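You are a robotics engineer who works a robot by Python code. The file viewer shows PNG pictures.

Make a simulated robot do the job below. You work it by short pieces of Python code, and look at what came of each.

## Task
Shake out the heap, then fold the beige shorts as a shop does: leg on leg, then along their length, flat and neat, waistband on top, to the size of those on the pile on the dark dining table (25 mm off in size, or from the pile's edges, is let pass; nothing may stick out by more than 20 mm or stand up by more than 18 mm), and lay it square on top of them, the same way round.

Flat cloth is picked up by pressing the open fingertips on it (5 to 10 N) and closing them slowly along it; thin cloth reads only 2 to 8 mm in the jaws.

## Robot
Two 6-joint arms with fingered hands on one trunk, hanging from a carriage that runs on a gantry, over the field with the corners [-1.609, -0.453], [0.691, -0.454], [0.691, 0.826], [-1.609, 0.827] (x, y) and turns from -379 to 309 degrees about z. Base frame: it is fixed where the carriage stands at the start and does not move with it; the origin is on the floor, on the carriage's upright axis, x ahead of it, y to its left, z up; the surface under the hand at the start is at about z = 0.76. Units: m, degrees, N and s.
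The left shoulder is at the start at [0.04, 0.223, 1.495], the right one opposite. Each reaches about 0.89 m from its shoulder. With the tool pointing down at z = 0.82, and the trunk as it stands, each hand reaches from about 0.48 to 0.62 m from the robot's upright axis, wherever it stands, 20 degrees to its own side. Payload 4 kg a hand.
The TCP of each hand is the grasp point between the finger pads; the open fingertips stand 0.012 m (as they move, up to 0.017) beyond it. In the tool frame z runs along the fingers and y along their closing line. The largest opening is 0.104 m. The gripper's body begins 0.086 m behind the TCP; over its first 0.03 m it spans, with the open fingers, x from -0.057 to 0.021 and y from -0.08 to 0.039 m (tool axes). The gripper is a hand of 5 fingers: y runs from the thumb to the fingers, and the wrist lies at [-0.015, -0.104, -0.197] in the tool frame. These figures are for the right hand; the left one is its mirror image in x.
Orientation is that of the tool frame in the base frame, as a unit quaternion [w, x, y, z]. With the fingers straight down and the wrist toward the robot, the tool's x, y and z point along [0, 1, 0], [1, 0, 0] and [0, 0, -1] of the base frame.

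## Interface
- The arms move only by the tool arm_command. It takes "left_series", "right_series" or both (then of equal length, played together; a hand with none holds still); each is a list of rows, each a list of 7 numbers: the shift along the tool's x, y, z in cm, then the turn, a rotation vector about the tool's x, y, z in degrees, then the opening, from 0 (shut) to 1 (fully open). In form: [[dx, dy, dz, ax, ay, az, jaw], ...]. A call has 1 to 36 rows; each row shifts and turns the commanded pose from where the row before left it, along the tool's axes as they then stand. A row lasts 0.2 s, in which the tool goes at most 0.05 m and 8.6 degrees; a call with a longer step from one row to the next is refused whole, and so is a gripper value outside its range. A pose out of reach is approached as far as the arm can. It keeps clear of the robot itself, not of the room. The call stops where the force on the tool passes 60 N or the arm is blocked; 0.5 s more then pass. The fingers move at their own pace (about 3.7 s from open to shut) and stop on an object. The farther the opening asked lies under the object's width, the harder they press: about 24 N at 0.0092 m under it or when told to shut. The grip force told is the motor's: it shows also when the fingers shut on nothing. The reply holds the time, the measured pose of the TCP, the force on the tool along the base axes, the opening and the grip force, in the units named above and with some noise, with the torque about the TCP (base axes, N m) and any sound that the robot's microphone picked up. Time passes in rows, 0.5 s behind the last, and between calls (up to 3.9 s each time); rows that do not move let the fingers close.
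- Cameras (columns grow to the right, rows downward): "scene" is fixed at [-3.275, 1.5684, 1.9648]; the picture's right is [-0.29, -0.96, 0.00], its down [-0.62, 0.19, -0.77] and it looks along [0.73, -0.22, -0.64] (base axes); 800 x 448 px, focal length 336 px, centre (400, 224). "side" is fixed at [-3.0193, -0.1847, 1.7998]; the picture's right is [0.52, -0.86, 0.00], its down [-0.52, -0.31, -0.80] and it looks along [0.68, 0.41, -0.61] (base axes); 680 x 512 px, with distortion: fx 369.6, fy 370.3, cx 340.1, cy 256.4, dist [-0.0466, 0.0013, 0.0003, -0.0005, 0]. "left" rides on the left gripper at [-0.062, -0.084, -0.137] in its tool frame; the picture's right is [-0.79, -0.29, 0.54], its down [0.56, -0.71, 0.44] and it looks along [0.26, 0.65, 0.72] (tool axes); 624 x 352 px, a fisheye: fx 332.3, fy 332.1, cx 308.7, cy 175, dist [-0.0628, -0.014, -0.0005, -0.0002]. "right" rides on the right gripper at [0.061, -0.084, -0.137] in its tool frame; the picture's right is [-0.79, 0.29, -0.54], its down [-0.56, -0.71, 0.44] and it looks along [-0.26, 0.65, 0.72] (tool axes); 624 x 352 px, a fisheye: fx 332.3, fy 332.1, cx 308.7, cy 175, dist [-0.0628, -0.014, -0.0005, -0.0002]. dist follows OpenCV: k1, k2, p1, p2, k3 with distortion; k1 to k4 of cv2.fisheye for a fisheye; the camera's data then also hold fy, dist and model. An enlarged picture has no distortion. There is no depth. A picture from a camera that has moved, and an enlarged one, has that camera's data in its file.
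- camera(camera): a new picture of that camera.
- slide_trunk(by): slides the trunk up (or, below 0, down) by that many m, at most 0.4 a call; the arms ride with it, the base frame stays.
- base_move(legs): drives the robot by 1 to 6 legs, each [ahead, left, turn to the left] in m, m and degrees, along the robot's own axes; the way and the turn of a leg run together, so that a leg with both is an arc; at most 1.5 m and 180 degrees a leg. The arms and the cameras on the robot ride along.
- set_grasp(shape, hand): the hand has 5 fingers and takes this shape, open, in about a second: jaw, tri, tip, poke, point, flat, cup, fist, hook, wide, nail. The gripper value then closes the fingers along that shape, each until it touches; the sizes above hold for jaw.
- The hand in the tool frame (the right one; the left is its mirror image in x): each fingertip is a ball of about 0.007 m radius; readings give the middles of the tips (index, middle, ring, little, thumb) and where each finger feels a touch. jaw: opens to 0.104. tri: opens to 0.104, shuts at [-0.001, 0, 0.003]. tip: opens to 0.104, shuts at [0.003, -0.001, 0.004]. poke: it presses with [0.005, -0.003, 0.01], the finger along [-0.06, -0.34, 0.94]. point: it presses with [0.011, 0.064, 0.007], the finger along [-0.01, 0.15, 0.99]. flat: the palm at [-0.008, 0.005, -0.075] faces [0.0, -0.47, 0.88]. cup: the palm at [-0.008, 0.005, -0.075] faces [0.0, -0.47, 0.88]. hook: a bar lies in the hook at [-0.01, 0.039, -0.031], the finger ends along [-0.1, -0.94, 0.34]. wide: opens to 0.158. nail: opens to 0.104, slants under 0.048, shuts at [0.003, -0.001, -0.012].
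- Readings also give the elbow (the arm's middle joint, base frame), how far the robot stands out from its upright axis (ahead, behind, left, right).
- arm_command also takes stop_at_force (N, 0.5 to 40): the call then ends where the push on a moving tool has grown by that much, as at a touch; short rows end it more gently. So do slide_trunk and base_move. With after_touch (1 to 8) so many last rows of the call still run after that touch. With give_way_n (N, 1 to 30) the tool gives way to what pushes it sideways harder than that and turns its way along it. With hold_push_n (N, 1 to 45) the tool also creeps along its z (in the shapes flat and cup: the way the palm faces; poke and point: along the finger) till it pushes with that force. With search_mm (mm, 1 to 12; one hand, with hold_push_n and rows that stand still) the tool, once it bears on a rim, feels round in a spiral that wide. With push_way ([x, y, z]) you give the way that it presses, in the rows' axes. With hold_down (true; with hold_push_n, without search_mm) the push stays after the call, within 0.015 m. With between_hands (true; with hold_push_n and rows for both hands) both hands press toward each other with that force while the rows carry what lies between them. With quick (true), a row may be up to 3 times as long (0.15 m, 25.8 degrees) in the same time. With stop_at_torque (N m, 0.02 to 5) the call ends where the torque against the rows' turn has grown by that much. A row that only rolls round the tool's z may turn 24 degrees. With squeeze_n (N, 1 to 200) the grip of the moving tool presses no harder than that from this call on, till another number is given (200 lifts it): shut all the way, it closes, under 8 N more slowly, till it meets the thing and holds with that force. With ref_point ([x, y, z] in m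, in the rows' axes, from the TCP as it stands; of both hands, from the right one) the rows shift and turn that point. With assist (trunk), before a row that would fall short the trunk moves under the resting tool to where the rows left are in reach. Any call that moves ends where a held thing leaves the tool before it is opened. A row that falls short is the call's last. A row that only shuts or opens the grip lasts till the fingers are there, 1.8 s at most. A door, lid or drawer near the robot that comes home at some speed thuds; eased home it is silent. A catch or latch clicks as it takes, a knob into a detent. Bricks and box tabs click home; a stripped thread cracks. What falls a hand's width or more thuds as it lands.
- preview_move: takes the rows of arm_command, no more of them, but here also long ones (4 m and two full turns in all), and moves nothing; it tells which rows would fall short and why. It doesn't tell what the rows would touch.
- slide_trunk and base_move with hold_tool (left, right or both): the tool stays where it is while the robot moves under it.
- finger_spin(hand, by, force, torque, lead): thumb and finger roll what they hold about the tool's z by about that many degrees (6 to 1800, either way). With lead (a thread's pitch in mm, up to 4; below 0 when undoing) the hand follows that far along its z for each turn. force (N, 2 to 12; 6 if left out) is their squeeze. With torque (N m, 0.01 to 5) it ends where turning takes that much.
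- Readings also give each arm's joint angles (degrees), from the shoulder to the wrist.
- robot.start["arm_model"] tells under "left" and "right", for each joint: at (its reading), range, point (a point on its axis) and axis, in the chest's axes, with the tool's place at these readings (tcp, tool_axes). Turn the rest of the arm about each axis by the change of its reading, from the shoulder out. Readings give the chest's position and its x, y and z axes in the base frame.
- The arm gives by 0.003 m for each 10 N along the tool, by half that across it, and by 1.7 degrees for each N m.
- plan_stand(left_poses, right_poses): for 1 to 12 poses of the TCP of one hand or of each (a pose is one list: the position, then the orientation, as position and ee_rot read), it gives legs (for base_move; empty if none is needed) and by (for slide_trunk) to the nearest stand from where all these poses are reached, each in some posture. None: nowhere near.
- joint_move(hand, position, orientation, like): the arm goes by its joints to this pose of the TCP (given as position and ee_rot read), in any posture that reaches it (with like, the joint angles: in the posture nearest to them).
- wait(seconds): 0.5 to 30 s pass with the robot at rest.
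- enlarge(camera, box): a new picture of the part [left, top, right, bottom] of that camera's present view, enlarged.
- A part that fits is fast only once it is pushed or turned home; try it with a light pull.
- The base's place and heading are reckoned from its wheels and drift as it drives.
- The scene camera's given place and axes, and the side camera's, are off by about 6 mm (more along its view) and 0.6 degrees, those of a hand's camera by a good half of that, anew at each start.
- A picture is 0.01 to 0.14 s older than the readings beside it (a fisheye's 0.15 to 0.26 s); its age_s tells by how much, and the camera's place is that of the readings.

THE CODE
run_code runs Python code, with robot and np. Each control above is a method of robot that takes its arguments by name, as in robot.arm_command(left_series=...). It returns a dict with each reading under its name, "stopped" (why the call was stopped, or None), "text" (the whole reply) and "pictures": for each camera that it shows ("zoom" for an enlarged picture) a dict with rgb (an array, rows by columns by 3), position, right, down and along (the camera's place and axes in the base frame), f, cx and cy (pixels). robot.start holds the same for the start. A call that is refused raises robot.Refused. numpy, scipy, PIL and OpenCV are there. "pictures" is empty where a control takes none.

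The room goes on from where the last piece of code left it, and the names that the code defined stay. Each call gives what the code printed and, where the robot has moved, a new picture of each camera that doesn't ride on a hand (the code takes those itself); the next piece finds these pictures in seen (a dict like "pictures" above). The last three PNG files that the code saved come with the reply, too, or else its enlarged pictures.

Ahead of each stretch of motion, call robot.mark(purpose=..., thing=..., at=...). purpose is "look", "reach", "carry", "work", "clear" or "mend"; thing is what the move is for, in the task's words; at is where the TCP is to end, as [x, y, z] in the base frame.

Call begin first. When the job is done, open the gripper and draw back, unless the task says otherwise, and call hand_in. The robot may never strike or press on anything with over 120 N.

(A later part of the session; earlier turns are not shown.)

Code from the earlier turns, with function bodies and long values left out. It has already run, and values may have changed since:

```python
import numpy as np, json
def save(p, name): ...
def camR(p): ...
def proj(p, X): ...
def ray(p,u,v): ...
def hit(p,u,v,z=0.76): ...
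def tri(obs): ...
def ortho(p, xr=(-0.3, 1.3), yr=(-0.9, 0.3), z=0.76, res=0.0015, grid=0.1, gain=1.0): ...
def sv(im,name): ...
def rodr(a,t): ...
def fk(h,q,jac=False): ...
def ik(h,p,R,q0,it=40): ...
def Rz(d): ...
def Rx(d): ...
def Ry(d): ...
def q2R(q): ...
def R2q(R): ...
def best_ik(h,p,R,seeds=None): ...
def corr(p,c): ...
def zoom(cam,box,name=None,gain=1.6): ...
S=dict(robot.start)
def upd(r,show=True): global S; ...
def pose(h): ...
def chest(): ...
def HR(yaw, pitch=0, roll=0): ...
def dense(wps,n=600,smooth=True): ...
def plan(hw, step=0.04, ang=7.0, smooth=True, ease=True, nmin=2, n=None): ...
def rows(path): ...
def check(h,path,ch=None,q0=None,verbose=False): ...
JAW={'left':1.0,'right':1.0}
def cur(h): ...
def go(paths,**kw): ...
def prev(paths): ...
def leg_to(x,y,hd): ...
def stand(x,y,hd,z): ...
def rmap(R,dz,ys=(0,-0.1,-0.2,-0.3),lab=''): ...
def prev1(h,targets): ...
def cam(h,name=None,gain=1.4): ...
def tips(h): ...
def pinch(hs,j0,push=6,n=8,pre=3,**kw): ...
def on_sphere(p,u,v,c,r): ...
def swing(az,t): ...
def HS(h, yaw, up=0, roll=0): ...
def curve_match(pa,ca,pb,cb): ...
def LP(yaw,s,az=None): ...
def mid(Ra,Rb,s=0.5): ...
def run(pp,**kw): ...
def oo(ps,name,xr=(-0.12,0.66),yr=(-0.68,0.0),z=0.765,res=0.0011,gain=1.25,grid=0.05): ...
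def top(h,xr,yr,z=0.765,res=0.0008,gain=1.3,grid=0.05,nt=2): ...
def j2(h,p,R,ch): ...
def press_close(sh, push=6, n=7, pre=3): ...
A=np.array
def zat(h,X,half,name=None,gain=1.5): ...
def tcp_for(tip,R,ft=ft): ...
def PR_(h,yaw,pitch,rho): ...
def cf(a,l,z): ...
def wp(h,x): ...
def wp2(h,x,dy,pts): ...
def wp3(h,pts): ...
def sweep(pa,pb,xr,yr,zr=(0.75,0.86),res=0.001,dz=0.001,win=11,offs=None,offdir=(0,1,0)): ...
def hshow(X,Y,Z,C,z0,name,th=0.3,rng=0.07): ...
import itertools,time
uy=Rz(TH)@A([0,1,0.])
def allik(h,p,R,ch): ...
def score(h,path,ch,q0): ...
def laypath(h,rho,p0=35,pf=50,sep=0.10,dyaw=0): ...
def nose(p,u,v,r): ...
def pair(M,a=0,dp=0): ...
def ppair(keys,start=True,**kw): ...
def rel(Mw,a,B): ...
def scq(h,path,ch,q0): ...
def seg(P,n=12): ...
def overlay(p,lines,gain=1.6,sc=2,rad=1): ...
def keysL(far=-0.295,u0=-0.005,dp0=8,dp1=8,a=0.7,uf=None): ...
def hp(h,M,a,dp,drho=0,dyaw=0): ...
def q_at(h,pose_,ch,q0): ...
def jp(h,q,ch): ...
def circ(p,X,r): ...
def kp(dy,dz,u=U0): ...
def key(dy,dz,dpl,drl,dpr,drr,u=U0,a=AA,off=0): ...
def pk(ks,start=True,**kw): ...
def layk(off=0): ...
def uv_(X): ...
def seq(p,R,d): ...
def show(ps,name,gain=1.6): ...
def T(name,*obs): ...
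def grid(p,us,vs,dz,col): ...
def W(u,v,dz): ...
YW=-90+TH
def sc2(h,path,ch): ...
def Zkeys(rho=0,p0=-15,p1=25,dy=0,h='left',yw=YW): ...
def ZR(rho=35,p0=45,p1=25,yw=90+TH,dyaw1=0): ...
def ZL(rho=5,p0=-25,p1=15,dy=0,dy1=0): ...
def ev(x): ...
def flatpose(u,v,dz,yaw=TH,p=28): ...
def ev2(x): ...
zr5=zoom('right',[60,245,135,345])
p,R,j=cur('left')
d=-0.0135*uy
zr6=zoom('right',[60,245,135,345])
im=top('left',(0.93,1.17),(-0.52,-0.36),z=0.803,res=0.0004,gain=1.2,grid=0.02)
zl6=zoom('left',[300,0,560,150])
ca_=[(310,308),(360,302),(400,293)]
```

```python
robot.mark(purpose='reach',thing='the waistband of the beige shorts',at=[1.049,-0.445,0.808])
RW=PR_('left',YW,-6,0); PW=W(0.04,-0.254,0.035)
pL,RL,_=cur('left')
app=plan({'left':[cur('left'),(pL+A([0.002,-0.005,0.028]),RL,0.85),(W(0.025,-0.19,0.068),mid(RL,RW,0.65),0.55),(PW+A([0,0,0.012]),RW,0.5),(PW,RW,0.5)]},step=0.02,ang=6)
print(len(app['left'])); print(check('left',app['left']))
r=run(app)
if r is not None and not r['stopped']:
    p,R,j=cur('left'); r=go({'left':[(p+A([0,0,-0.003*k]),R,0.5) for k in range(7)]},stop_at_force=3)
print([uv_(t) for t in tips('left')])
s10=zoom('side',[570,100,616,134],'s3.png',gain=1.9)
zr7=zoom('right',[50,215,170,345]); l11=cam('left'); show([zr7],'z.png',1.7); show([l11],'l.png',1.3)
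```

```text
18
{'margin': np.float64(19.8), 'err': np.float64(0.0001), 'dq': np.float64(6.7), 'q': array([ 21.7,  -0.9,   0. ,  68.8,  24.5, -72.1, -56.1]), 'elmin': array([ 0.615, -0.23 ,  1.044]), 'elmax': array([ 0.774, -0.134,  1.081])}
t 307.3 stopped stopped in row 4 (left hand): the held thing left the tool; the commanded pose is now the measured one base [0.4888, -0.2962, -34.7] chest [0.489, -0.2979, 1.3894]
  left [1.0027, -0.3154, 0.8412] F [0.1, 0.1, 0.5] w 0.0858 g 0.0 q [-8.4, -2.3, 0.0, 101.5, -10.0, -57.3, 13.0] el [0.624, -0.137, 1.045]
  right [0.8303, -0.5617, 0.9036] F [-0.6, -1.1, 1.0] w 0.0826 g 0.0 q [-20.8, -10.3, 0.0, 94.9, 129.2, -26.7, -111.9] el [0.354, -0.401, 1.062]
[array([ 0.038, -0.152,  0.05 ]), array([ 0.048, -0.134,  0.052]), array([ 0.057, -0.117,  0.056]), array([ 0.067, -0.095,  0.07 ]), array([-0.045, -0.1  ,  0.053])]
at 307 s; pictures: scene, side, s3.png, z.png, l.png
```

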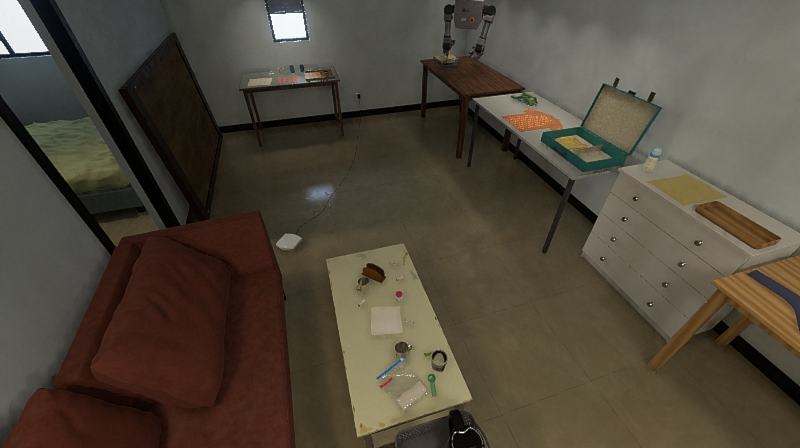

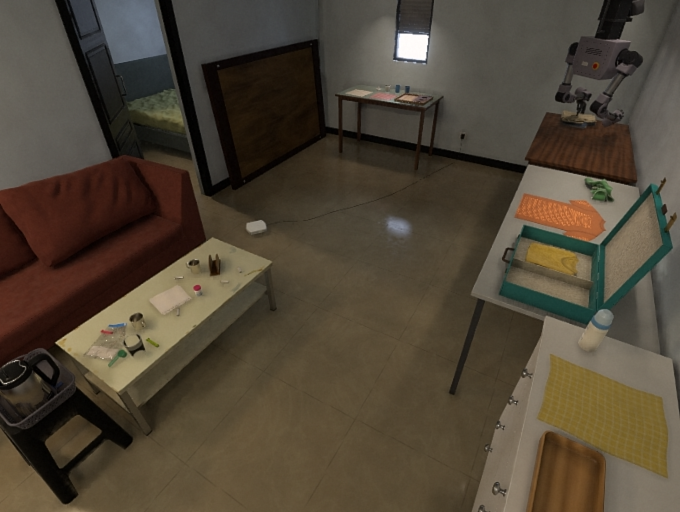

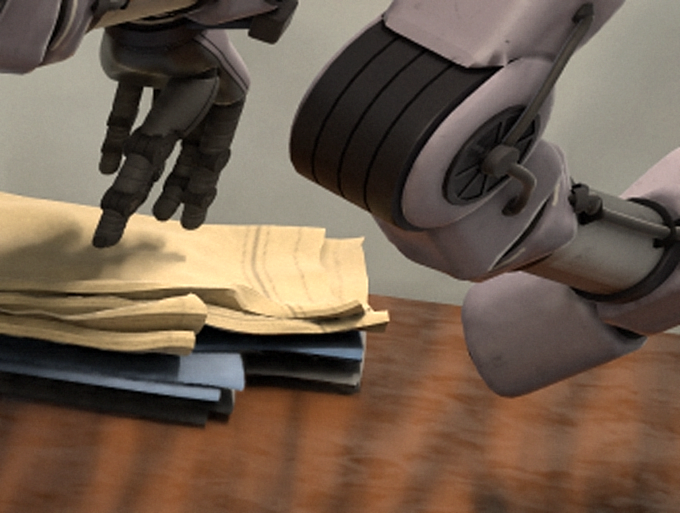

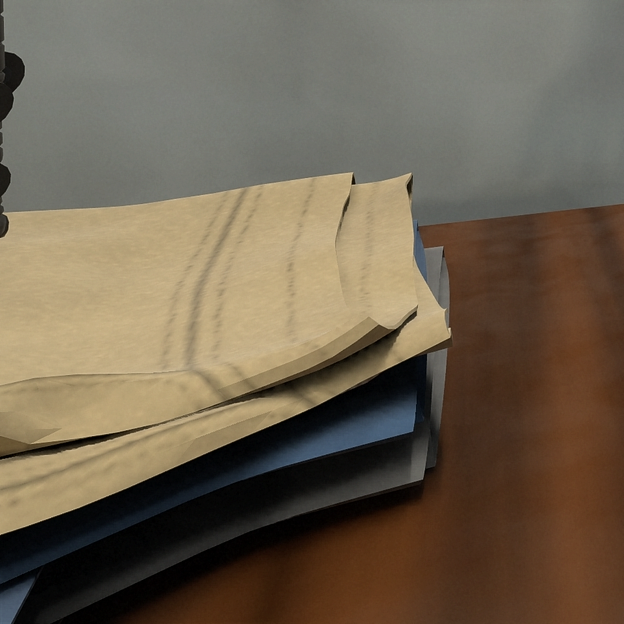

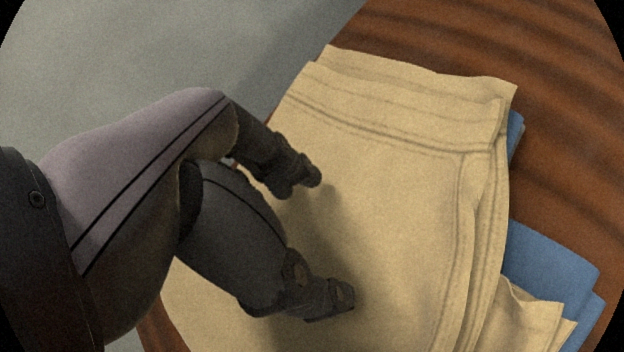

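```python
JAW['left']=0.82
pL,RL,_=cur('left')
app=plan({'left':[cur('left'),(W(0.025,-0.19,0.068),mid(RL,RW,0.65),0.55),(PW+A([0,0,0.012]),RW,0.5),(PW,RW,0.5)]},step=0.02,ang=6)
r=run(app)
if r is not None and not r['stopped']:
    p,R,j=cur('left'); r=go({'left':[(p+A([0,0,-0.003*k]),R,0.5) for k in range(7)]},stop_at_force=3)
print([uv_(t) for t in tips('left')])
s10=zoom('side',[570,100,616,134],'s3.png',gain=1.9)
zr7=zoom('right',[50,215,170,345]); l11=cam('left'); show([zr7],'z.png',1.7); show([l11],'l.png',1.3)
```

```text
t 310.6 stopped None base [0.4888, -0.2963, -34.7] chest [0.4891, -0.298, 1.3894]
  left [1.0496, -0.4462, 0.8203] F [0.4, 0.0, 0.7] w 0.0518 g 0.1 q [21.8, -0.7, 0.0, 68.7, 24.8, -72.0, -55.9] el [0.775, -0.23, 1.081]
  right [0.8305, -0.5618, 0.9036] F [-0.3, -1.2, 1.0] w 0.0826 g 0.2 q [-20.8, -10.3, 0.0, 94.9, 129.2, -26.7, -112.0] el [0.354, -0.401, 1.062]
t 312.6 stopped stopped in row 6 (left hand): the force on the tool changed by as much as was asked; the commanded pose now lies on the row's line, as far along as the tool got base [0.4888, -0.2962, -34.7] chest [0.4891, -0.298, 1.3894]
  left [1.0498, -0.4467, 0.8046] F [0.2, -0.4, 2.3] w 0.0522 g 0.1 q [22.6, -0.7, 0.0, 64.8, 25.1, -69.1, -57.2] el [0.778, -0.232, 1.083]
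  right [0.8305, -0.562, 0.9036] F [-0.3, -1.2, 0.9] w 0.0826 g 0.0 q [-20.8, -10.3, 0.0, 94.9, 129.2, -26.7, -112.0] el [0.355, -0.401, 1.062]
[array([ 0.032, -0.287,  0.012]), array([ 0.051, -0.288,  0.013]), array([ 0.07 , -0.288,  0.017]), array([ 0.091, -0.29 ,  0.028]), array([ 0.041, -0.221,  0.02 ])]
at 313 s; pictures: scene, side, s3.png, z.png, l.png
```

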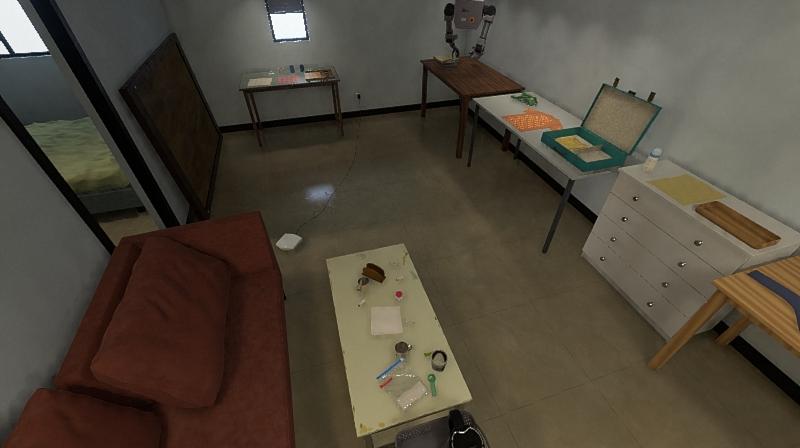

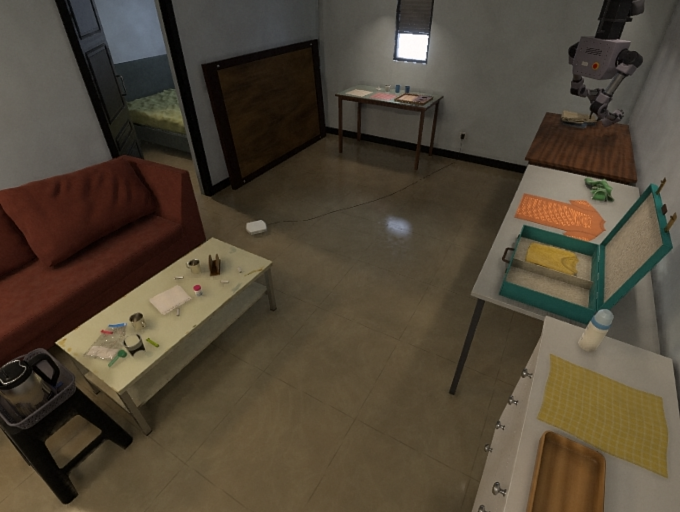

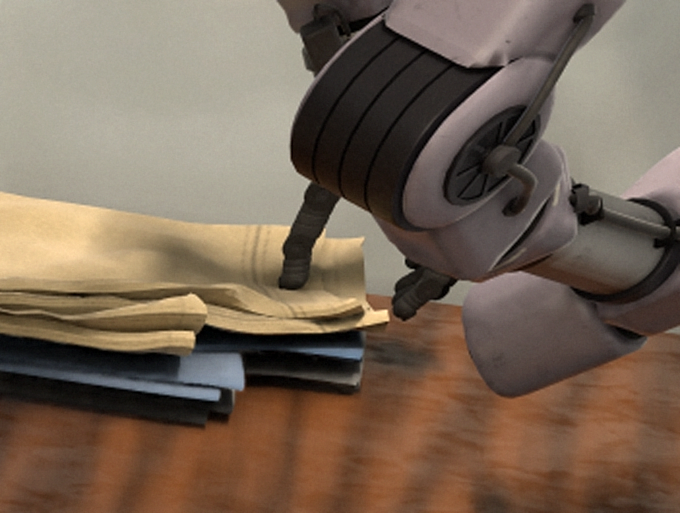

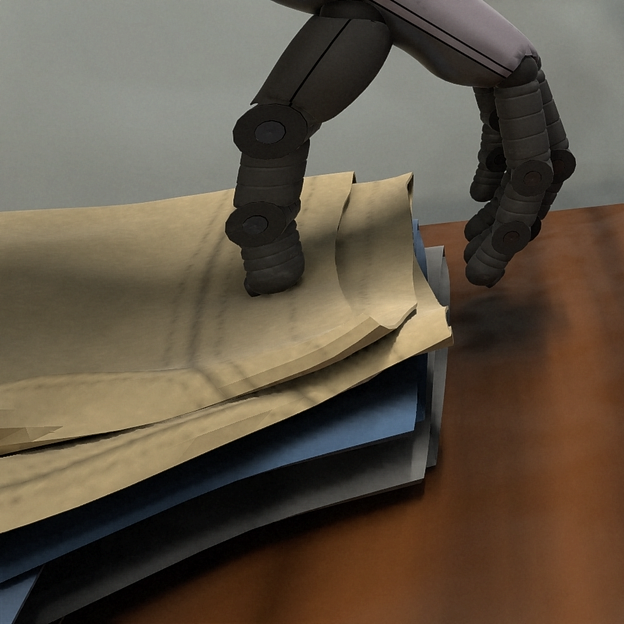

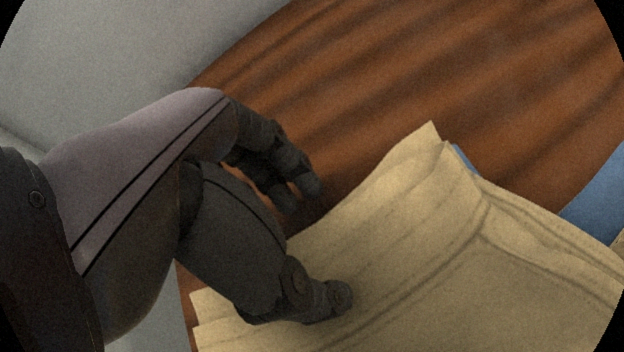

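```python
p,R,j=cur('left'); th=tips('left')[4]
R2=PR_('left',YW,-8.5,0); p2=th+R2@R.T@(p-th)+A([0,0,-0.0005]); yy=R2[:,1]
js=np.linspace(0.5,0.24,7)[1:]
path=[(p,R,0.5),(p2,R2,0.5)]+[(p2-yy*(0.5-jj)*0.052*0.92,R2,float(jj)) for jj in js]
path+=[path[-1]]
r=go({'left':path},squeeze_n=10)
print([uv_(t) for t in tips('left')]); print([l for l in S['text'].split('\n') if 'touch' in l])
s10=zoom('side',[570,100,616,134],'s3.png',gain=1.9)
zr7=zoom('right',[40,225,150,345]); l11=cam('left'); show([zr7],'z.png',1.7); show([l11],'l.png',1.3)
```

```text
t 314.7 stopped None base [0.4888, -0.2963, -34.8] chest [0.4892, -0.2985, 1.3894]
  left [1.049, -0.4358, 0.8055] F [0.3, -3.5, 3.4] w 0.0294 g 4.7 q [21.9, -0.6, 0.0, 66.2, 23.0, -70.9, -56.9] el [0.775, -0.23, 1.081]
  right [0.8305, -0.5627, 0.9038] F [-0.2, -0.9, 1.0] w 0.0826 g 0.2 q [-20.8, -10.3, 0.0, 94.9, 129.2, -26.7, -112.0] el [0.354, -0.401, 1.062]
[array([ 0.033, -0.265,  0.014]), array([ 0.051, -0.267,  0.013]), array([ 0.068, -0.26 ,  0.019]), array([ 0.088, -0.263,  0.031]), array([ 0.041, -0.224,  0.021])]
['left_touch: [[-0.0112, 0.0209, 0.0116], [0.0058, 0.0216, 0.0124], -, -, -]']
at 315 s; pictures: scene, side, s3.png, z.png, l.png
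```

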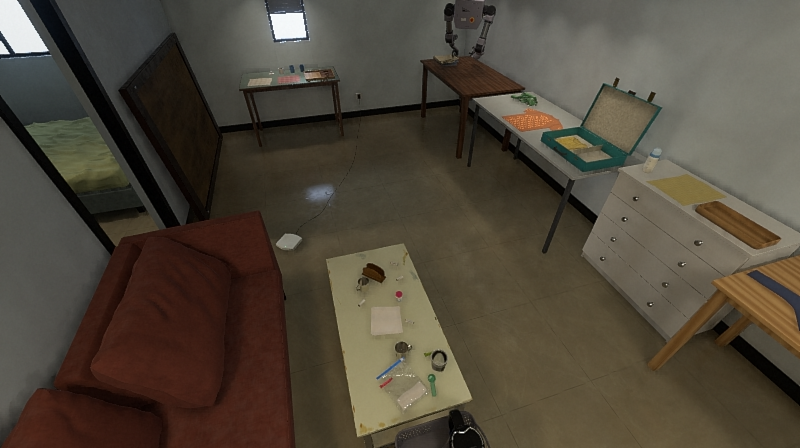

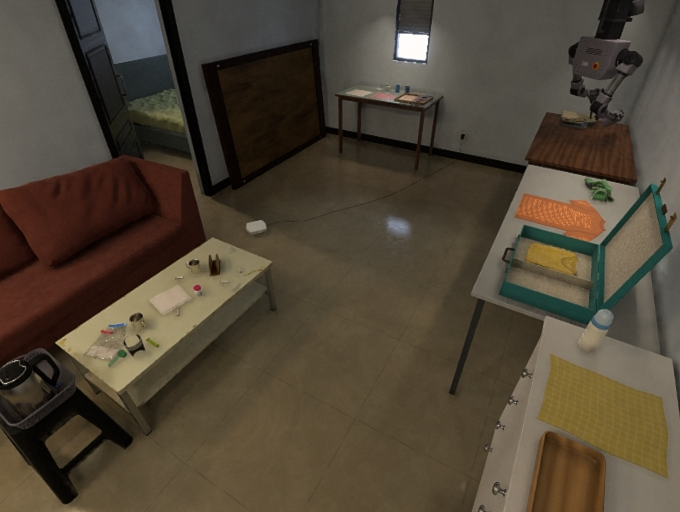

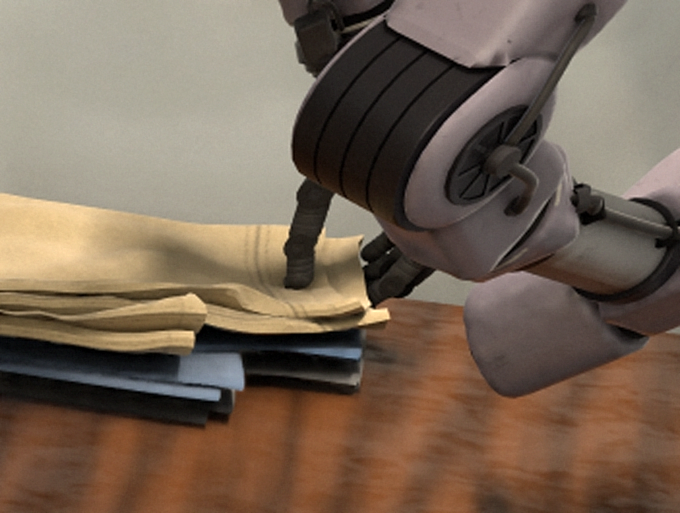

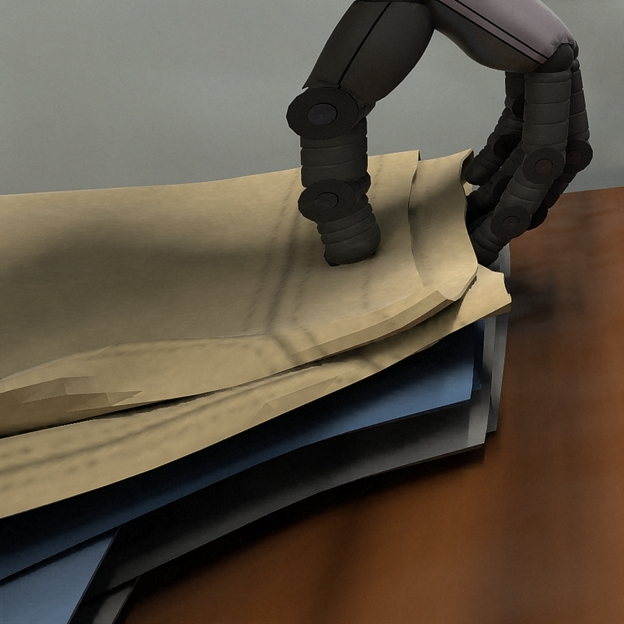

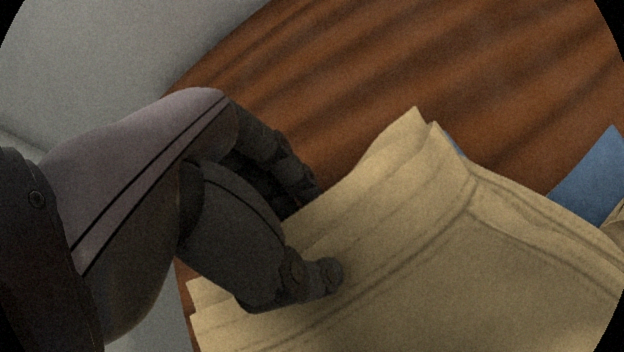

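```python
p,R,j=cur('left'); yy=R[:,1]
js=[0.2,0.16,0.12,0.08,0.04,0.0,0.0,0.0]; ups=[0.0004,0.0004,0.0006,0.0015,0.003,0.004,0.004,0.004]
path=[(p,R,0.24)]+[(p-yy*min(0.24-jj,0.18)*0.052*0.8+A([0,0,z]),R,float(jj)) for jj,z in zip(js,ups)]
r=go({'left':path},squeeze_n=10)
print([uv_(t) for t in tips('left')]); print([l for l in r['text'].split('\n') if 'touch' in l])
s10=zoom('side',[570,100,616,134],'s3.png',gain=1.9)
zr7=zoom('right',[40,225,150,345]); l11=cam('left'); show([zr7],'z.png',1.7); show([l11],'l.png',1.3)
```

```text
t 317.8 stopped None base [0.4888, -0.2962, -34.7] chest [0.4891, -0.2981, 1.3894]
  left [1.0482, -0.4261, 0.81] F [0.4, -0.9, 1.0] w 0.0089 g 10.3 q [20.7, 0.1, 0.0, 68.8, 23.4, -72.5, -56.5] el [0.772, -0.223, 1.078]
  right [0.8304, -0.562, 0.9037] F [-0.1, -0.9, 1.1] w 0.0826 g 0.0 q [-20.8, -10.3, 0.0, 94.9, 129.2, -26.7, -111.9] el [0.354, -0.401, 1.062]
[array([ 0.034, -0.243,  0.019]), array([ 0.05 , -0.245,  0.02 ]), array([ 0.066, -0.24 ,  0.024]), array([ 0.085, -0.243,  0.036]), array([ 0.04 , -0.225,  0.025])]
[]
at 318 s; pictures: scene, side, s3.png, z.png, l.png
```

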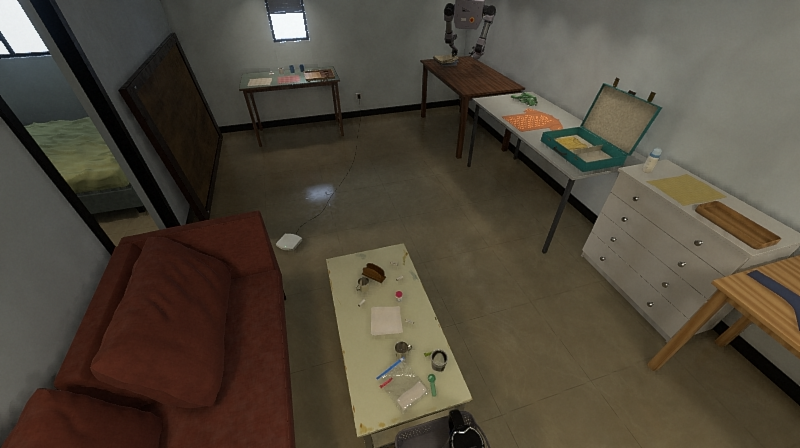

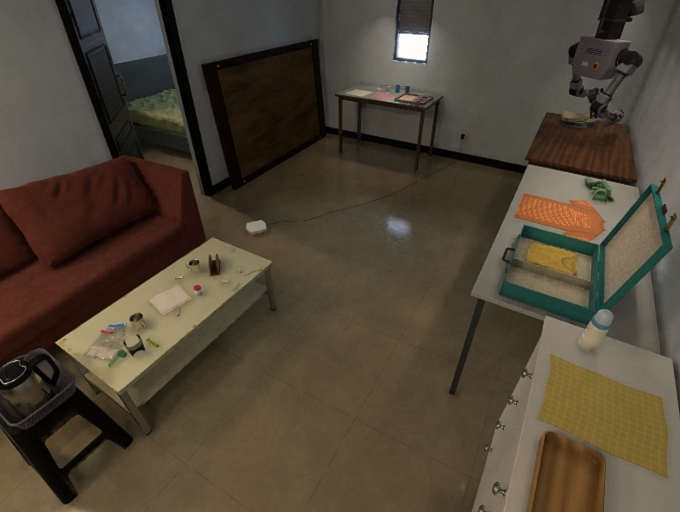

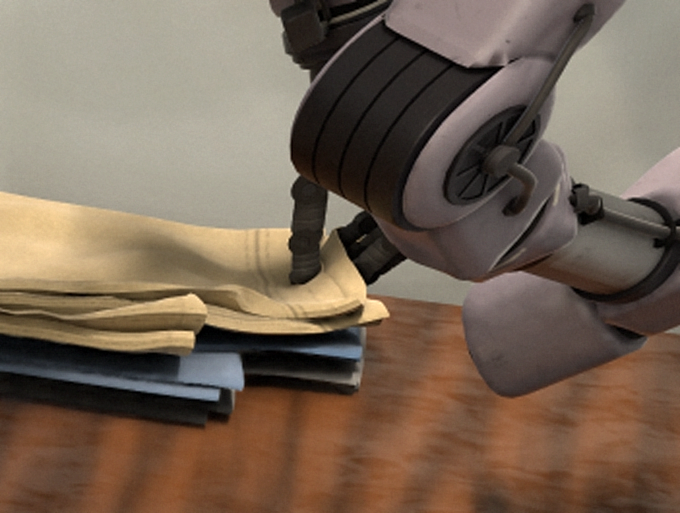

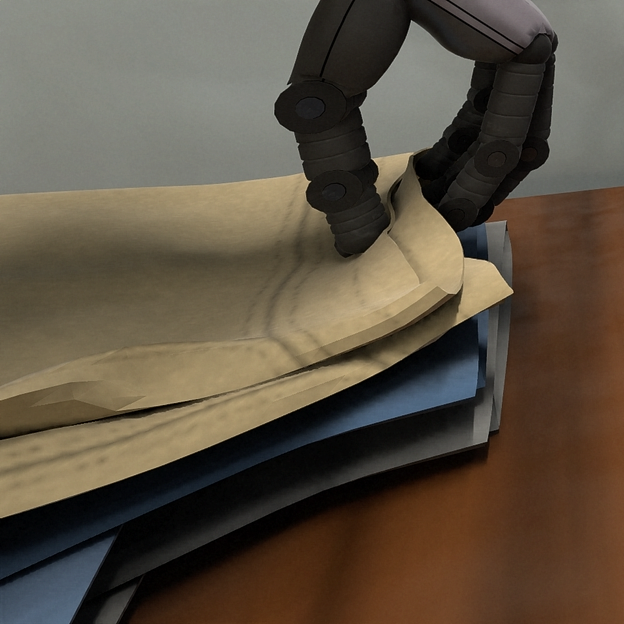

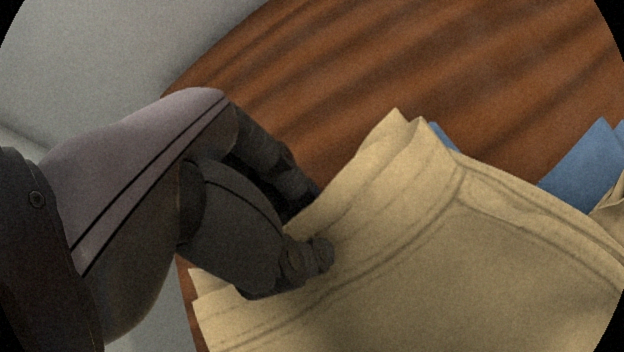

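```python
robot.mark(purpose='work',thing='re-lay the waist flap of the beige shorts 3 cm shorter',at=[1.046,-0.396,0.815])
UZ=uv_(pose('left')[0])[0]; print(UZ)
def zk(v,dz,pit,dy=0,rho=0,u=None): return (W(UZ if u is None else u,v,dz),PR_('left',YW+dy,pit,rho),0)
Zf=[zk(-0.222,0.06,-9),zk(-0.18,0.135,-6),zk(-0.11,0.20,0,-3),zk(-0.02,0.245,8,-6),zk(0.06,0.24,14,-8),zk(0.11,0.205,16,-10)]
full=plan({'left':[cur('left')]+Zf},step=0.025)
print(robot.preview_move(left_series=rows(full['left']))['text'][:300]); print(check('left',full['left'],verbose=True))
r=go({'left':full['left'][:7]})
s10=zoom('side',[556,95,616,134],'s3.png',gain=1.9)
zr7=zoom('right',[0,130,170,345]); l11=cam('left'); show([zr7],'z.png',1.7); c10=zoom('scene',[432,42,472,70],'c3.png',gain=2.0)
```

```text
0.04
left hand would fall short: row 16, 17, 18 (row 16: joint 4 at its end (1 is at the shoulder); short by 0.011 m and 1.0 degrees; the last pose is in reach with the trunk moved by 0.05 m; with assist the robot looks for a place from which the rows are in reach)
left fingertips at the last pose, as no
[ 1.048 -0.426  0.81 ] [ 21.   0.   0.  69.  24. -73. -57.] 0.0
[ 1.048 -0.424  0.818] [ 20.   0.   0.  71.  23. -74. -56.] 0.0001
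[ 1.048 -0.418  0.835] [ 19.   1.   0.  75.  23. -78. -54.] 0.0
[ 1.047 -0.409  0.857] [ 18.   2.   0.  81.  24. -82. -53.] 0.0
[ 1.046 -0.398  0.879] [ 17.   4.   0.  87.  27. -85. -51.] 0.0
[ 1.046 -0.386  0.9  ] [ 15.   6.   0.  92.  29. -88. -49.] 0.0
[ 1.045 -0.372  0.92 ] [ 14.   9.   0.  97.  33. -91. -47.] 0.0
[ 1.044 -0.357  0.938] [ 12.  13.   0. 102.  38. -92. -45.] 0.0
[ 1.044 -0.339  0.955] [ 10.  18.   0. 106.  44. -92. -42.] 0.0
[ 1.043 -0.321  0.971] [  8.  24.   0. 110.  51. -90. -40.] 0.0
[ 1.042 -0.301  0.985] [  6.  31.   0. 113.  59. -86. -38.] 0.0
[ 1.041 -0.282  0.999] [  2.  40.   0. 115.  67. -80. -37.] 0.0
[ 1.04  -0.261  1.013] [ -2.  49.   0. 117.  76. -72. -37.] 0.0001
[ 1.039 -0.24   1.024] [ -8.  61.   0. 118.  86. -61. -39.] 0.0001
[ 1.038 -0.217  1.03 ] [-17.  76.   0. 117. 101. -46. -47.] 0.0
[ 1.036 -0.193  1.03 ] [-29.  95.   0. 112. 135. -31. -72.] 0.0001
[ 1.035 -0.168  1.028] [ -39.  106.    0.  102.  164.  -33. -103.] 0.0068
[ 1.034 -0.144  1.026] [ -40.  105.    0.   99.  164.  -36. -108.] 0.022
[ 1.033 -0.121  1.022] [ -38.   99.    0.   93.  164.  -47. -109.] 0.0474
[ 1.032 -0.101  1.008] [ -31.   90.    0.   93.  154.  -53. -103.] 0.1146
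[ 1.031 -0.088  0.996] [ -38.   94.    0.   87.  164.  -55. -114.] 0.129
[ 1.031 -0.082  0.99 ] [ -41.   95.    0.   85.  164.  -55. -117.] 0.1074
{'margin': np.float64(0.0), 'err': np.float64(0.129), 'dq': np.float64(33.4), 'q': array([ -41. ,   95. ,    0. ,   85.4,  164. ,  -55. , -117.1]), 'elmin': array([ 0.766, -0.222,  1.067]), 'elmax': array([0.905, 0.134, 1.444])}
t 319.5 stopped None base [0.4888, -0.2962, -34.8] chest [0.489, -0.298, 1.3894]
  left [1.0443, -0.3723, 0.9193] F [0.4, -0.1, -0.6] w 0.0071 g 10.0 q [14.0, 8.6, 0.0, 97.2, 32.7, -90.8, -46.8] el [0.77, -0.159, 1.067]
  right [0.8303, -0.5618, 0.9035] F [-0.2, -1.3, 1.1] w 0.0826 g 0.1 q [-20.8, -10.3, 0.0, 94.9, 129.1, -26.7, -111.9] el [0.354, -0.401, 1.062]
at 320 s; pictures: scene, side, s3.png, z.png, c3.png
```

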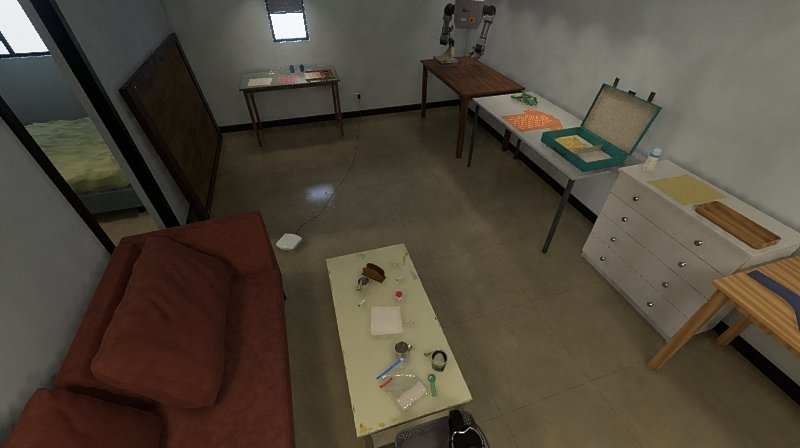

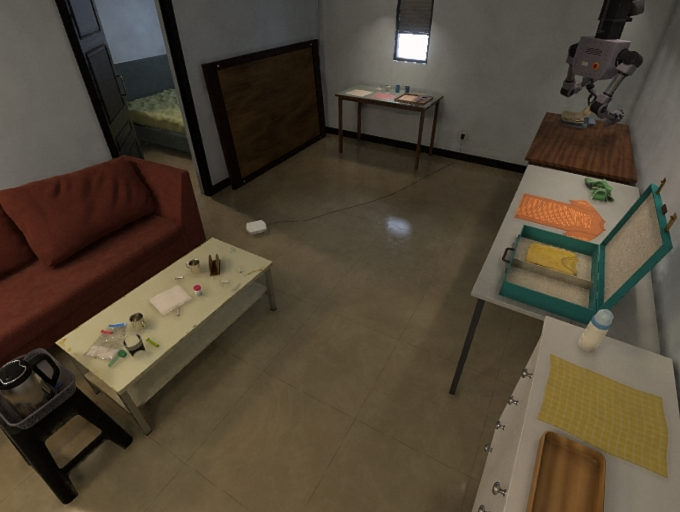

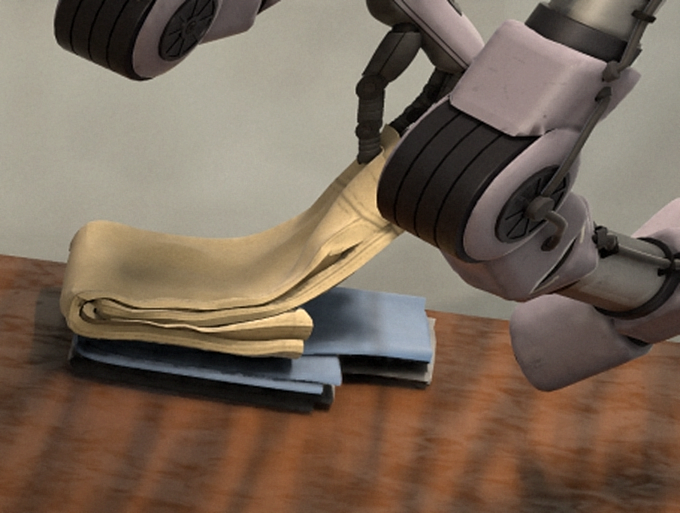

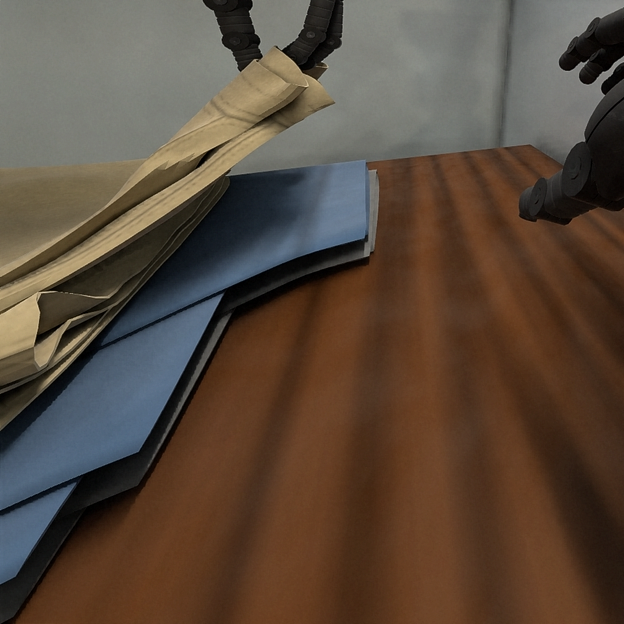

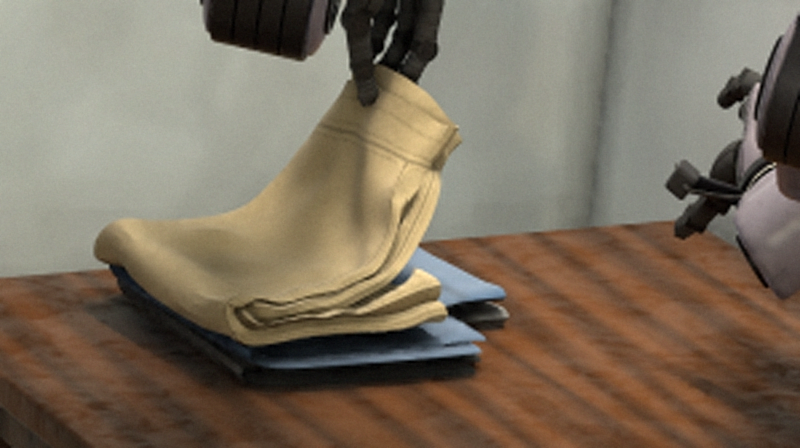

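```python
c,Rc=chest(); res=[]
for dcz,p1,dy,rho in itertools.product((0,0.04,0.07),(0,12,24),(-20,-10,0),(-12,0,10)):
    ks=[zk(-0.11,0.20,-6+(p1+6)*0.3,dy*0.3,rho*0.3),zk(-0.02,0.245,-6+(p1+6)*0.65,dy*0.65,rho*0.65),zk(0.02,0.247,-6+(p1+6)*0.8,dy*0.8,rho*0.8),zk(0.06,0.24,p1,dy,rho),zk(0.11,0.205,p1,dy,rho),zk(0.10,0.175,p1,dy,rho)]
    s,Q=scq('left',ks,(c+A([0,0,dcz]),Rc),S['left_joint angles'])
    if Q is not None: res.append((round(float(s),1),dcz,p1,dy,rho,Q[[1,3,4]][:,[0,1,3,4,5,6]].round().astype(int).tolist()))
res.sort(key=lambda r:(r[1],-r[0]))
for r in res: print(r)
```

```text
(22.2, 0, 12, -20, 10, [[-3, 63, 109, 100, -72, -50], [-9, 74, 95, 124, -76, -76], [-14, 74, 87, 126, -77, -86]])
(21.7, 0, 24, -20, 10, [[-5, 66, 105, 112, -66, -60], [-6, 70, 85, 132, -83, -85], [-8, 68, 75, 131, -89, -94]])
(19.9, 0, 12, -10, 10, [[-8, 68, 112, 100, -62, -45], [-23, 87, 97, 140, -57, -80], [-27, 84, 89, 142, -61, -90]])
(19.0, 0, 0, -10, 10, [[-2, 60, 114, 87, -75, -37], [-22, 88, 106, 122, -55, -62], [-34, 94, 97, 137, -50, -80]])
(17.8, 0, 0, -20, 10, [[1, 57, 112, 88, -82, -43], [-9, 74, 104, 110, -75, -63], [-18, 79, 97, 116, -70, -75]])
(15.4, 0, 24, -10, 10, [[-12, 72, 108, 114, -55, -57], [-19, 80, 89, 147, -66, -90], [-20, 75, 79, 145, -74, -96]])
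(13.0, 0, 24, -20, 0, [[-14, 74, 110, 115, -52, -65], [-22, 82, 90, 150, -65, -102], [-22, 78, 81, 147, -72, -108]])
(6.9, 0, 12, -20, 0, [[-10, 70, 114, 100, -59, -52], [-34, 99, 97, 156, -50, -104], [-36, 93, 90, 154, -55, -110]])
(26.4, 0.04, 12, -20, 0, [[-9, 60, 110, 93, -64, -55], [-20, 77, 98, 127, -59, -88], [-23, 75, 89, 130, -63, -98]])
(26.1, 0.04, 12, -10, 10, [[-7, 59, 108, 94, -67, -48], [-16, 73, 95, 124, -64, -75], [-18, 71, 86, 126, -68, -85]])
(25.1, 0.04, 24, -20, 0, [[-11, 64, 106, 107, -58, -65], [-15, 71, 87, 136, -70, -98], [-15, 67, 76, 135, -77, -106]])
(24.7, 0.04, 12, -20, 10, [[-2, 56, 105, 94, -75, -54], [-6, 65, 91, 115, -80, -76], [-9, 65, 82, 116, -82, -86]])
(24.1, 0.04, 24, -10, 10, [[-9, 62, 105, 106, -60, -58], [-13, 69, 85, 135, -71, -87], [-12, 66, 74, 134, -79, -95]])
(23.3, 0.04, 0, 0, 10, [[-6, 55, 113, 80, -71, -34], [-25, 83, 106, 114, -47, -54], [-30, 83, 98, 123, -47, -67]])
(22.4, 0.04, 0, -20, 0, [[-5, 54, 113, 81, -75, -48], [-22, 80, 107, 110, -55, -72], [-29, 82, 100, 119, -52, -85]])
(22.1, 0.04, 0, -10, 10, [[-3, 53, 111, 82, -77, -41], [-15, 72, 103, 107, -65, -58], [-20, 74, 96, 112, -63, -70]])
(22.1, 0.04, 12, 0, 10, [[-11, 62, 111, 92, -59, -41], [-28, 84, 98, 139, -46, -78], [-29, 79, 89, 139, -53, -86]])
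(20.8, 0.04, 0, -20, 10, [[1, 51, 108, 83, -84, -47], [-7, 65, 100, 102, -80, -64], [-12, 67, 93, 105, -77, -75]])
(19.1, 0.04, 0, -10, 0, [[-8, 56, 116, 78, -69, -41], [-40, 102, 107, 140, -29, -83], [-43, 96, 100, 143, -34, -93]])
(18.2, 0.04, 24, -20, 10, [[-4, 58, 101, 105, -70, -63], [-3, 62, 80, 125, -87, -86], [-2, 60, 69, 123, -93, -95]])
(14.6, 0.04, 12, -10, 0, [[-13, 63, 113, 91, -56, -48], [-33, 90, 99, 148, -41, -96], [-34, 84, 91, 146, -48, -102]])
(12.8, 0.04, 24, 0, 10, [[-15, 67, 108, 107, -50, -53], [-25, 77, 89, 150, -56, -92], [-23, 72, 78, 147, -65, -97]])
(10.9, 0.04, 24, -10, 0, [[-16, 68, 110, 107, -48, -60], [-27, 80, 90, 152, -54, -104], [-26, 74, 80, 148, -63, -109]])
(4.1, 0.04, 24, -20, -12, [[-20, 71, 112, 109, -43, -70], [-31, 83, 91, 159, -52, -122], [-29, 76, 81, 154, -61, -124]])
(29.9, 0.07, 12, -10, 0, [[-11, 56, 110, 87, -60, -51], [-25, 76, 99, 127, -48, -85], [-26, 73, 89, 130, -54, -96]])
(29.7, 0.07, 12, 0, 10, [[-10, 56, 108, 88, -62, -45], [-22, 73, 96, 125, -52, -72], [-22, 70, 86, 128, -58, -83]])
(28.5, 0.07, 12, -20, 0, [[-7, 54, 107, 89, -67, -58], [-16, 69, 95, 118, -64, -86], [-17, 67, 85, 121, -68, -97]])
(27.8, 0.07, 12, -10, 10, [[-6, 53, 105, 90, -69, -51], [-12, 66, 92, 116, -68, -74], [-13, 64, 82, 118, -72, -85]])
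(26.2, 0.07, 0, -10, 0, [[-7, 50, 112, 74, -71, -45], [-25, 76, 108, 104, -48, -63], [-30, 76, 100, 112, -46, -77]])
(25.9, 0.07, 0, 0, 10, [[-5, 50, 109, 76, -73, -38], [-19, 70, 103, 103, -56, -52], [-23, 71, 95, 109, -55, -64]])
(25.0, 0.07, 0, -20, 0, [[-4, 49, 110, 77, -76, -52], [-17, 69, 104, 101, -62, -71], [-22, 70, 97, 107, -60, -83]])
(24.7, 0.07, 0, -10, 10, [[-2, 48, 107, 78, -78, -45], [-12, 64, 100, 100, -70, -59], [-16, 65, 92, 104, -68, -70]])
(24.6, 0.07, 12, -20, 10, [[-2, 51, 102, 90, -77, -57], [-4, 59, 87, 110, -83, -78], [-5, 59, 78, 110, -85, -88]])
(23.4, 0.07, 0, -20, 10, [[1, 46, 105, 79, -84, -51], [-5, 59, 97, 96, -83, -66], [-9, 60, 89, 99, -80, -77]])
(22.4, 0.07, 24, 0, 10, [[-13, 59, 104, 102, -54, -55], [-20, 69, 86, 139, -59, -89], [-18, 65, 74, 138, -68, -96]])
(22.3, 0.07, 12, -20, -12, [[-15, 58, 112, 86, -55, -59], [-32, 82, 100, 139, -41, -107], [-32, 77, 90, 139, -48, -115]])
(22.2, 0.07, 24, -20, 0, [[-9, 57, 103, 102, -62, -68], [-11, 64, 83, 129, -73, -98], [-10, 61, 71, 128, -81, -106]])
(21.5, 0.07, 24, -10, 0, [[-14, 60, 106, 101, -53, -62], [-21, 71, 88, 140, -58, -99], [-20, 66, 76, 139, -67, -106]])
(20.7, 0.07, 24, -10, 10, [[-8, 56, 101, 102, -64, -61], [-10, 63, 81, 128, -75, -87], [-8, 60, 69, 127, -82, -96]])
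(19.6, 0.07, 0, 0, 0, [[-10, 51, 114, 71, -67, -37], [-36, 87, 111, 108, -29, -55], [-39, 84, 102, 120, -31, -72]])
(18.3, 0.07, 0, -20, -12, [[-11, 52, 115, 73, -66, -52], [-38, 91, 110, 121, -27, -87], [-40, 86, 102, 129, -32, -102]])
(17.9, 0.07, 12, 0, 0, [[-15, 58, 113, 83, -53, -43], [-36, 86, 101, 144, -31, -90], [-35, 79, 92, 144, -40, -98]])
(16.8, 0.07, 24, -20, -12, [[-17, 62, 108, 102, -49, -71], [-25, 73, 89, 145, -56, -115], [-23, 68, 77, 143, -65, -121]])
(15.7, 0.07, 24, -20, 10, [[-3, 53, 97, 101, -73, -65], [0, 57, 76, 119, -89, -88], [2, 55, 63, 116, -96, -98]])
(7.2, 0.07, 24, 0, 0, [[-19, 63, 110, 98, -44, -55], [-31, 78, 91, 156, -44, -106], [-29, 71, 81, 152, -54, -110]])
(0.9, 0.07, 24, -10, -12, [[-21, 64, 112, 98, -39, -63], [-35, 80, 92, 163, -43, -124], [-32, 73, 81, 157, -52, -126]])
(0.4, 0.07, 12, -10, -12, [[-18, 59, 115, 81, -49, -50], [-42, 92, 100, 164, -28, -120], [-40, 83, 92, 156, -36, -122]])
at 320 s; pictures: none, as the robot has not moved
```

```python
Zf=[zk(-0.11,0.20,-1,-3,3),zk(-0.02,0.243,6,-7,7),zk(0.06,0.238,12,-10,10),zk(0.11,0.203,12,-10,10)]
fw=plan({'left':[cur('left')]+Zf},step=0.025)
print(len(fw['left']))
r=run(fw)
s10=zoom('side',[545,85,610,134],'s3.png',gain=1.9); c10=zoom('scene',[425,40,470,70],'c3.png',gain=2.0)
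```

```text
17
t 323.2 stopped None base [0.4888, -0.2963, -34.7] chest [0.4888, -0.298, 1.3894]
  left [1.0312, -0.0825, 0.9877] F [0.7, -0.1, -0.9] w 0.0069 g 10.0 q [-26.2, 83.3, 0.0, 88.8, 140.6, -61.7, -89.1] el [0.852, 0.138, 1.34]
  right [0.83, -0.5619, 0.9035] F [-0.5, -1.1, 0.9] w 0.0826 g 0.1 q [-20.8, -10.3, 0.0, 94.9, 129.2, -26.7, -111.9] el [0.354, -0.401, 1.062]
at 323 s; pictures: scene, side, s3.png, c3.png
```

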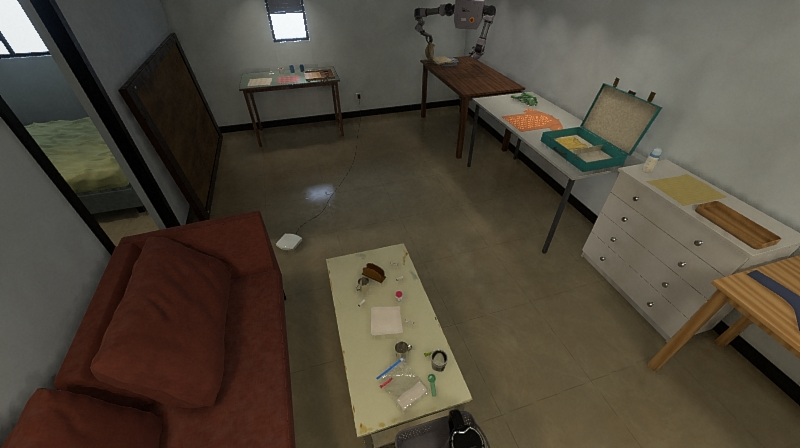

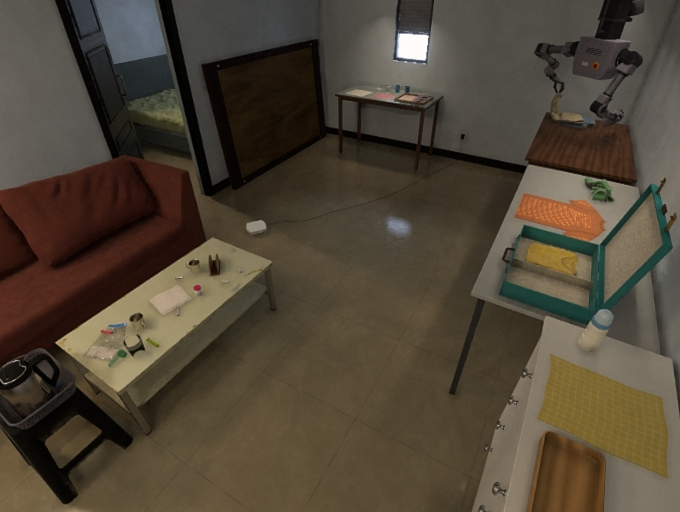

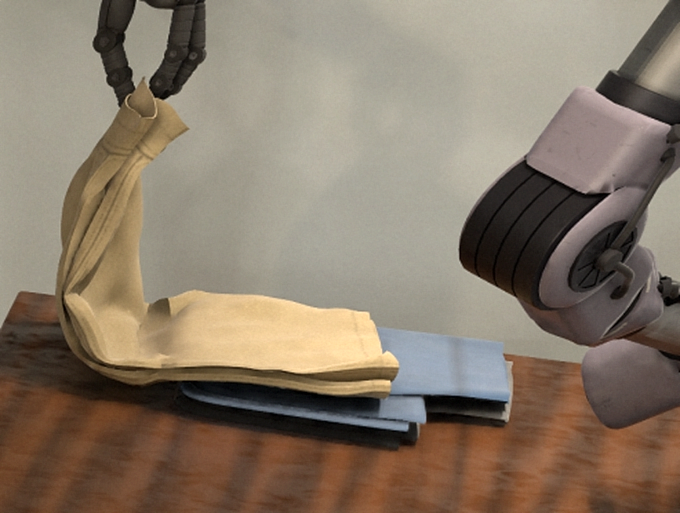

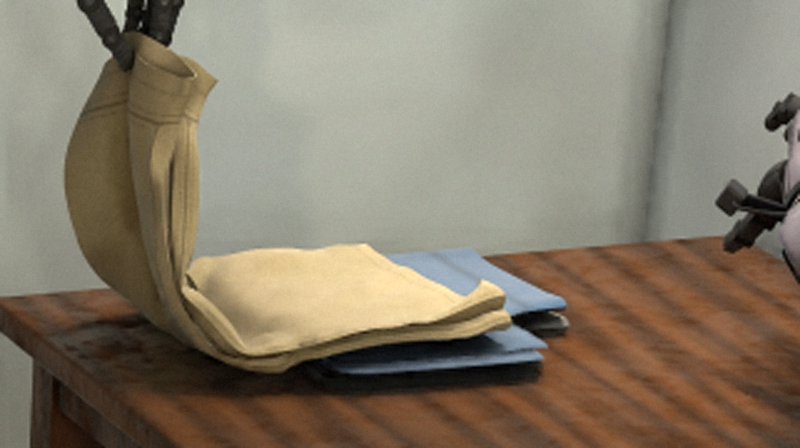

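```python
Zb=[zk(0.04,0.212,10,-9,9),zk(-0.03,0.182,5,-6,6),zk(-0.10,0.132,-1,-2,2),zk(-0.155,0.08,-6),zk(-0.19,0.042,-10)]
bw=plan({'left':[cur('left')]+Zb},step=0.022)
print(len(bw['left']))
r=run(bw)
s10=zoom('side',[552,100,602,134],'s3.png',gain=1.9); c10=zoom('scene',[430,48,466,70],'c3.png',gain=2.0)
zr7=zoom('right',[0,200,150,350]); show([zr7],'z.png',1.7)
```

```text
20
t 328.8 stopped None base [0.4888, -0.2962, -34.7] chest [0.4889, -0.2978, 1.3894]
  left [1.0453, -0.3808, 0.8265] F [0.3, 1.0, 0.5] w 0.0068 g 9.8 q [16.0, 4.0, 0.0, 78.5, 25.4, -78.6, -54.6] el [0.764, -0.188, 1.068]
  right [0.8302, -0.5615, 0.9035] F [-0.3, -1.0, 0.7] w 0.0826 g 0.1 q [-20.8, -10.3, 0.0, 94.9, 129.2, -26.7, -112.0] el [0.355, -0.401, 1.062]
at 329 s; pictures: scene, side, s3.png, c3.png, z.png
```

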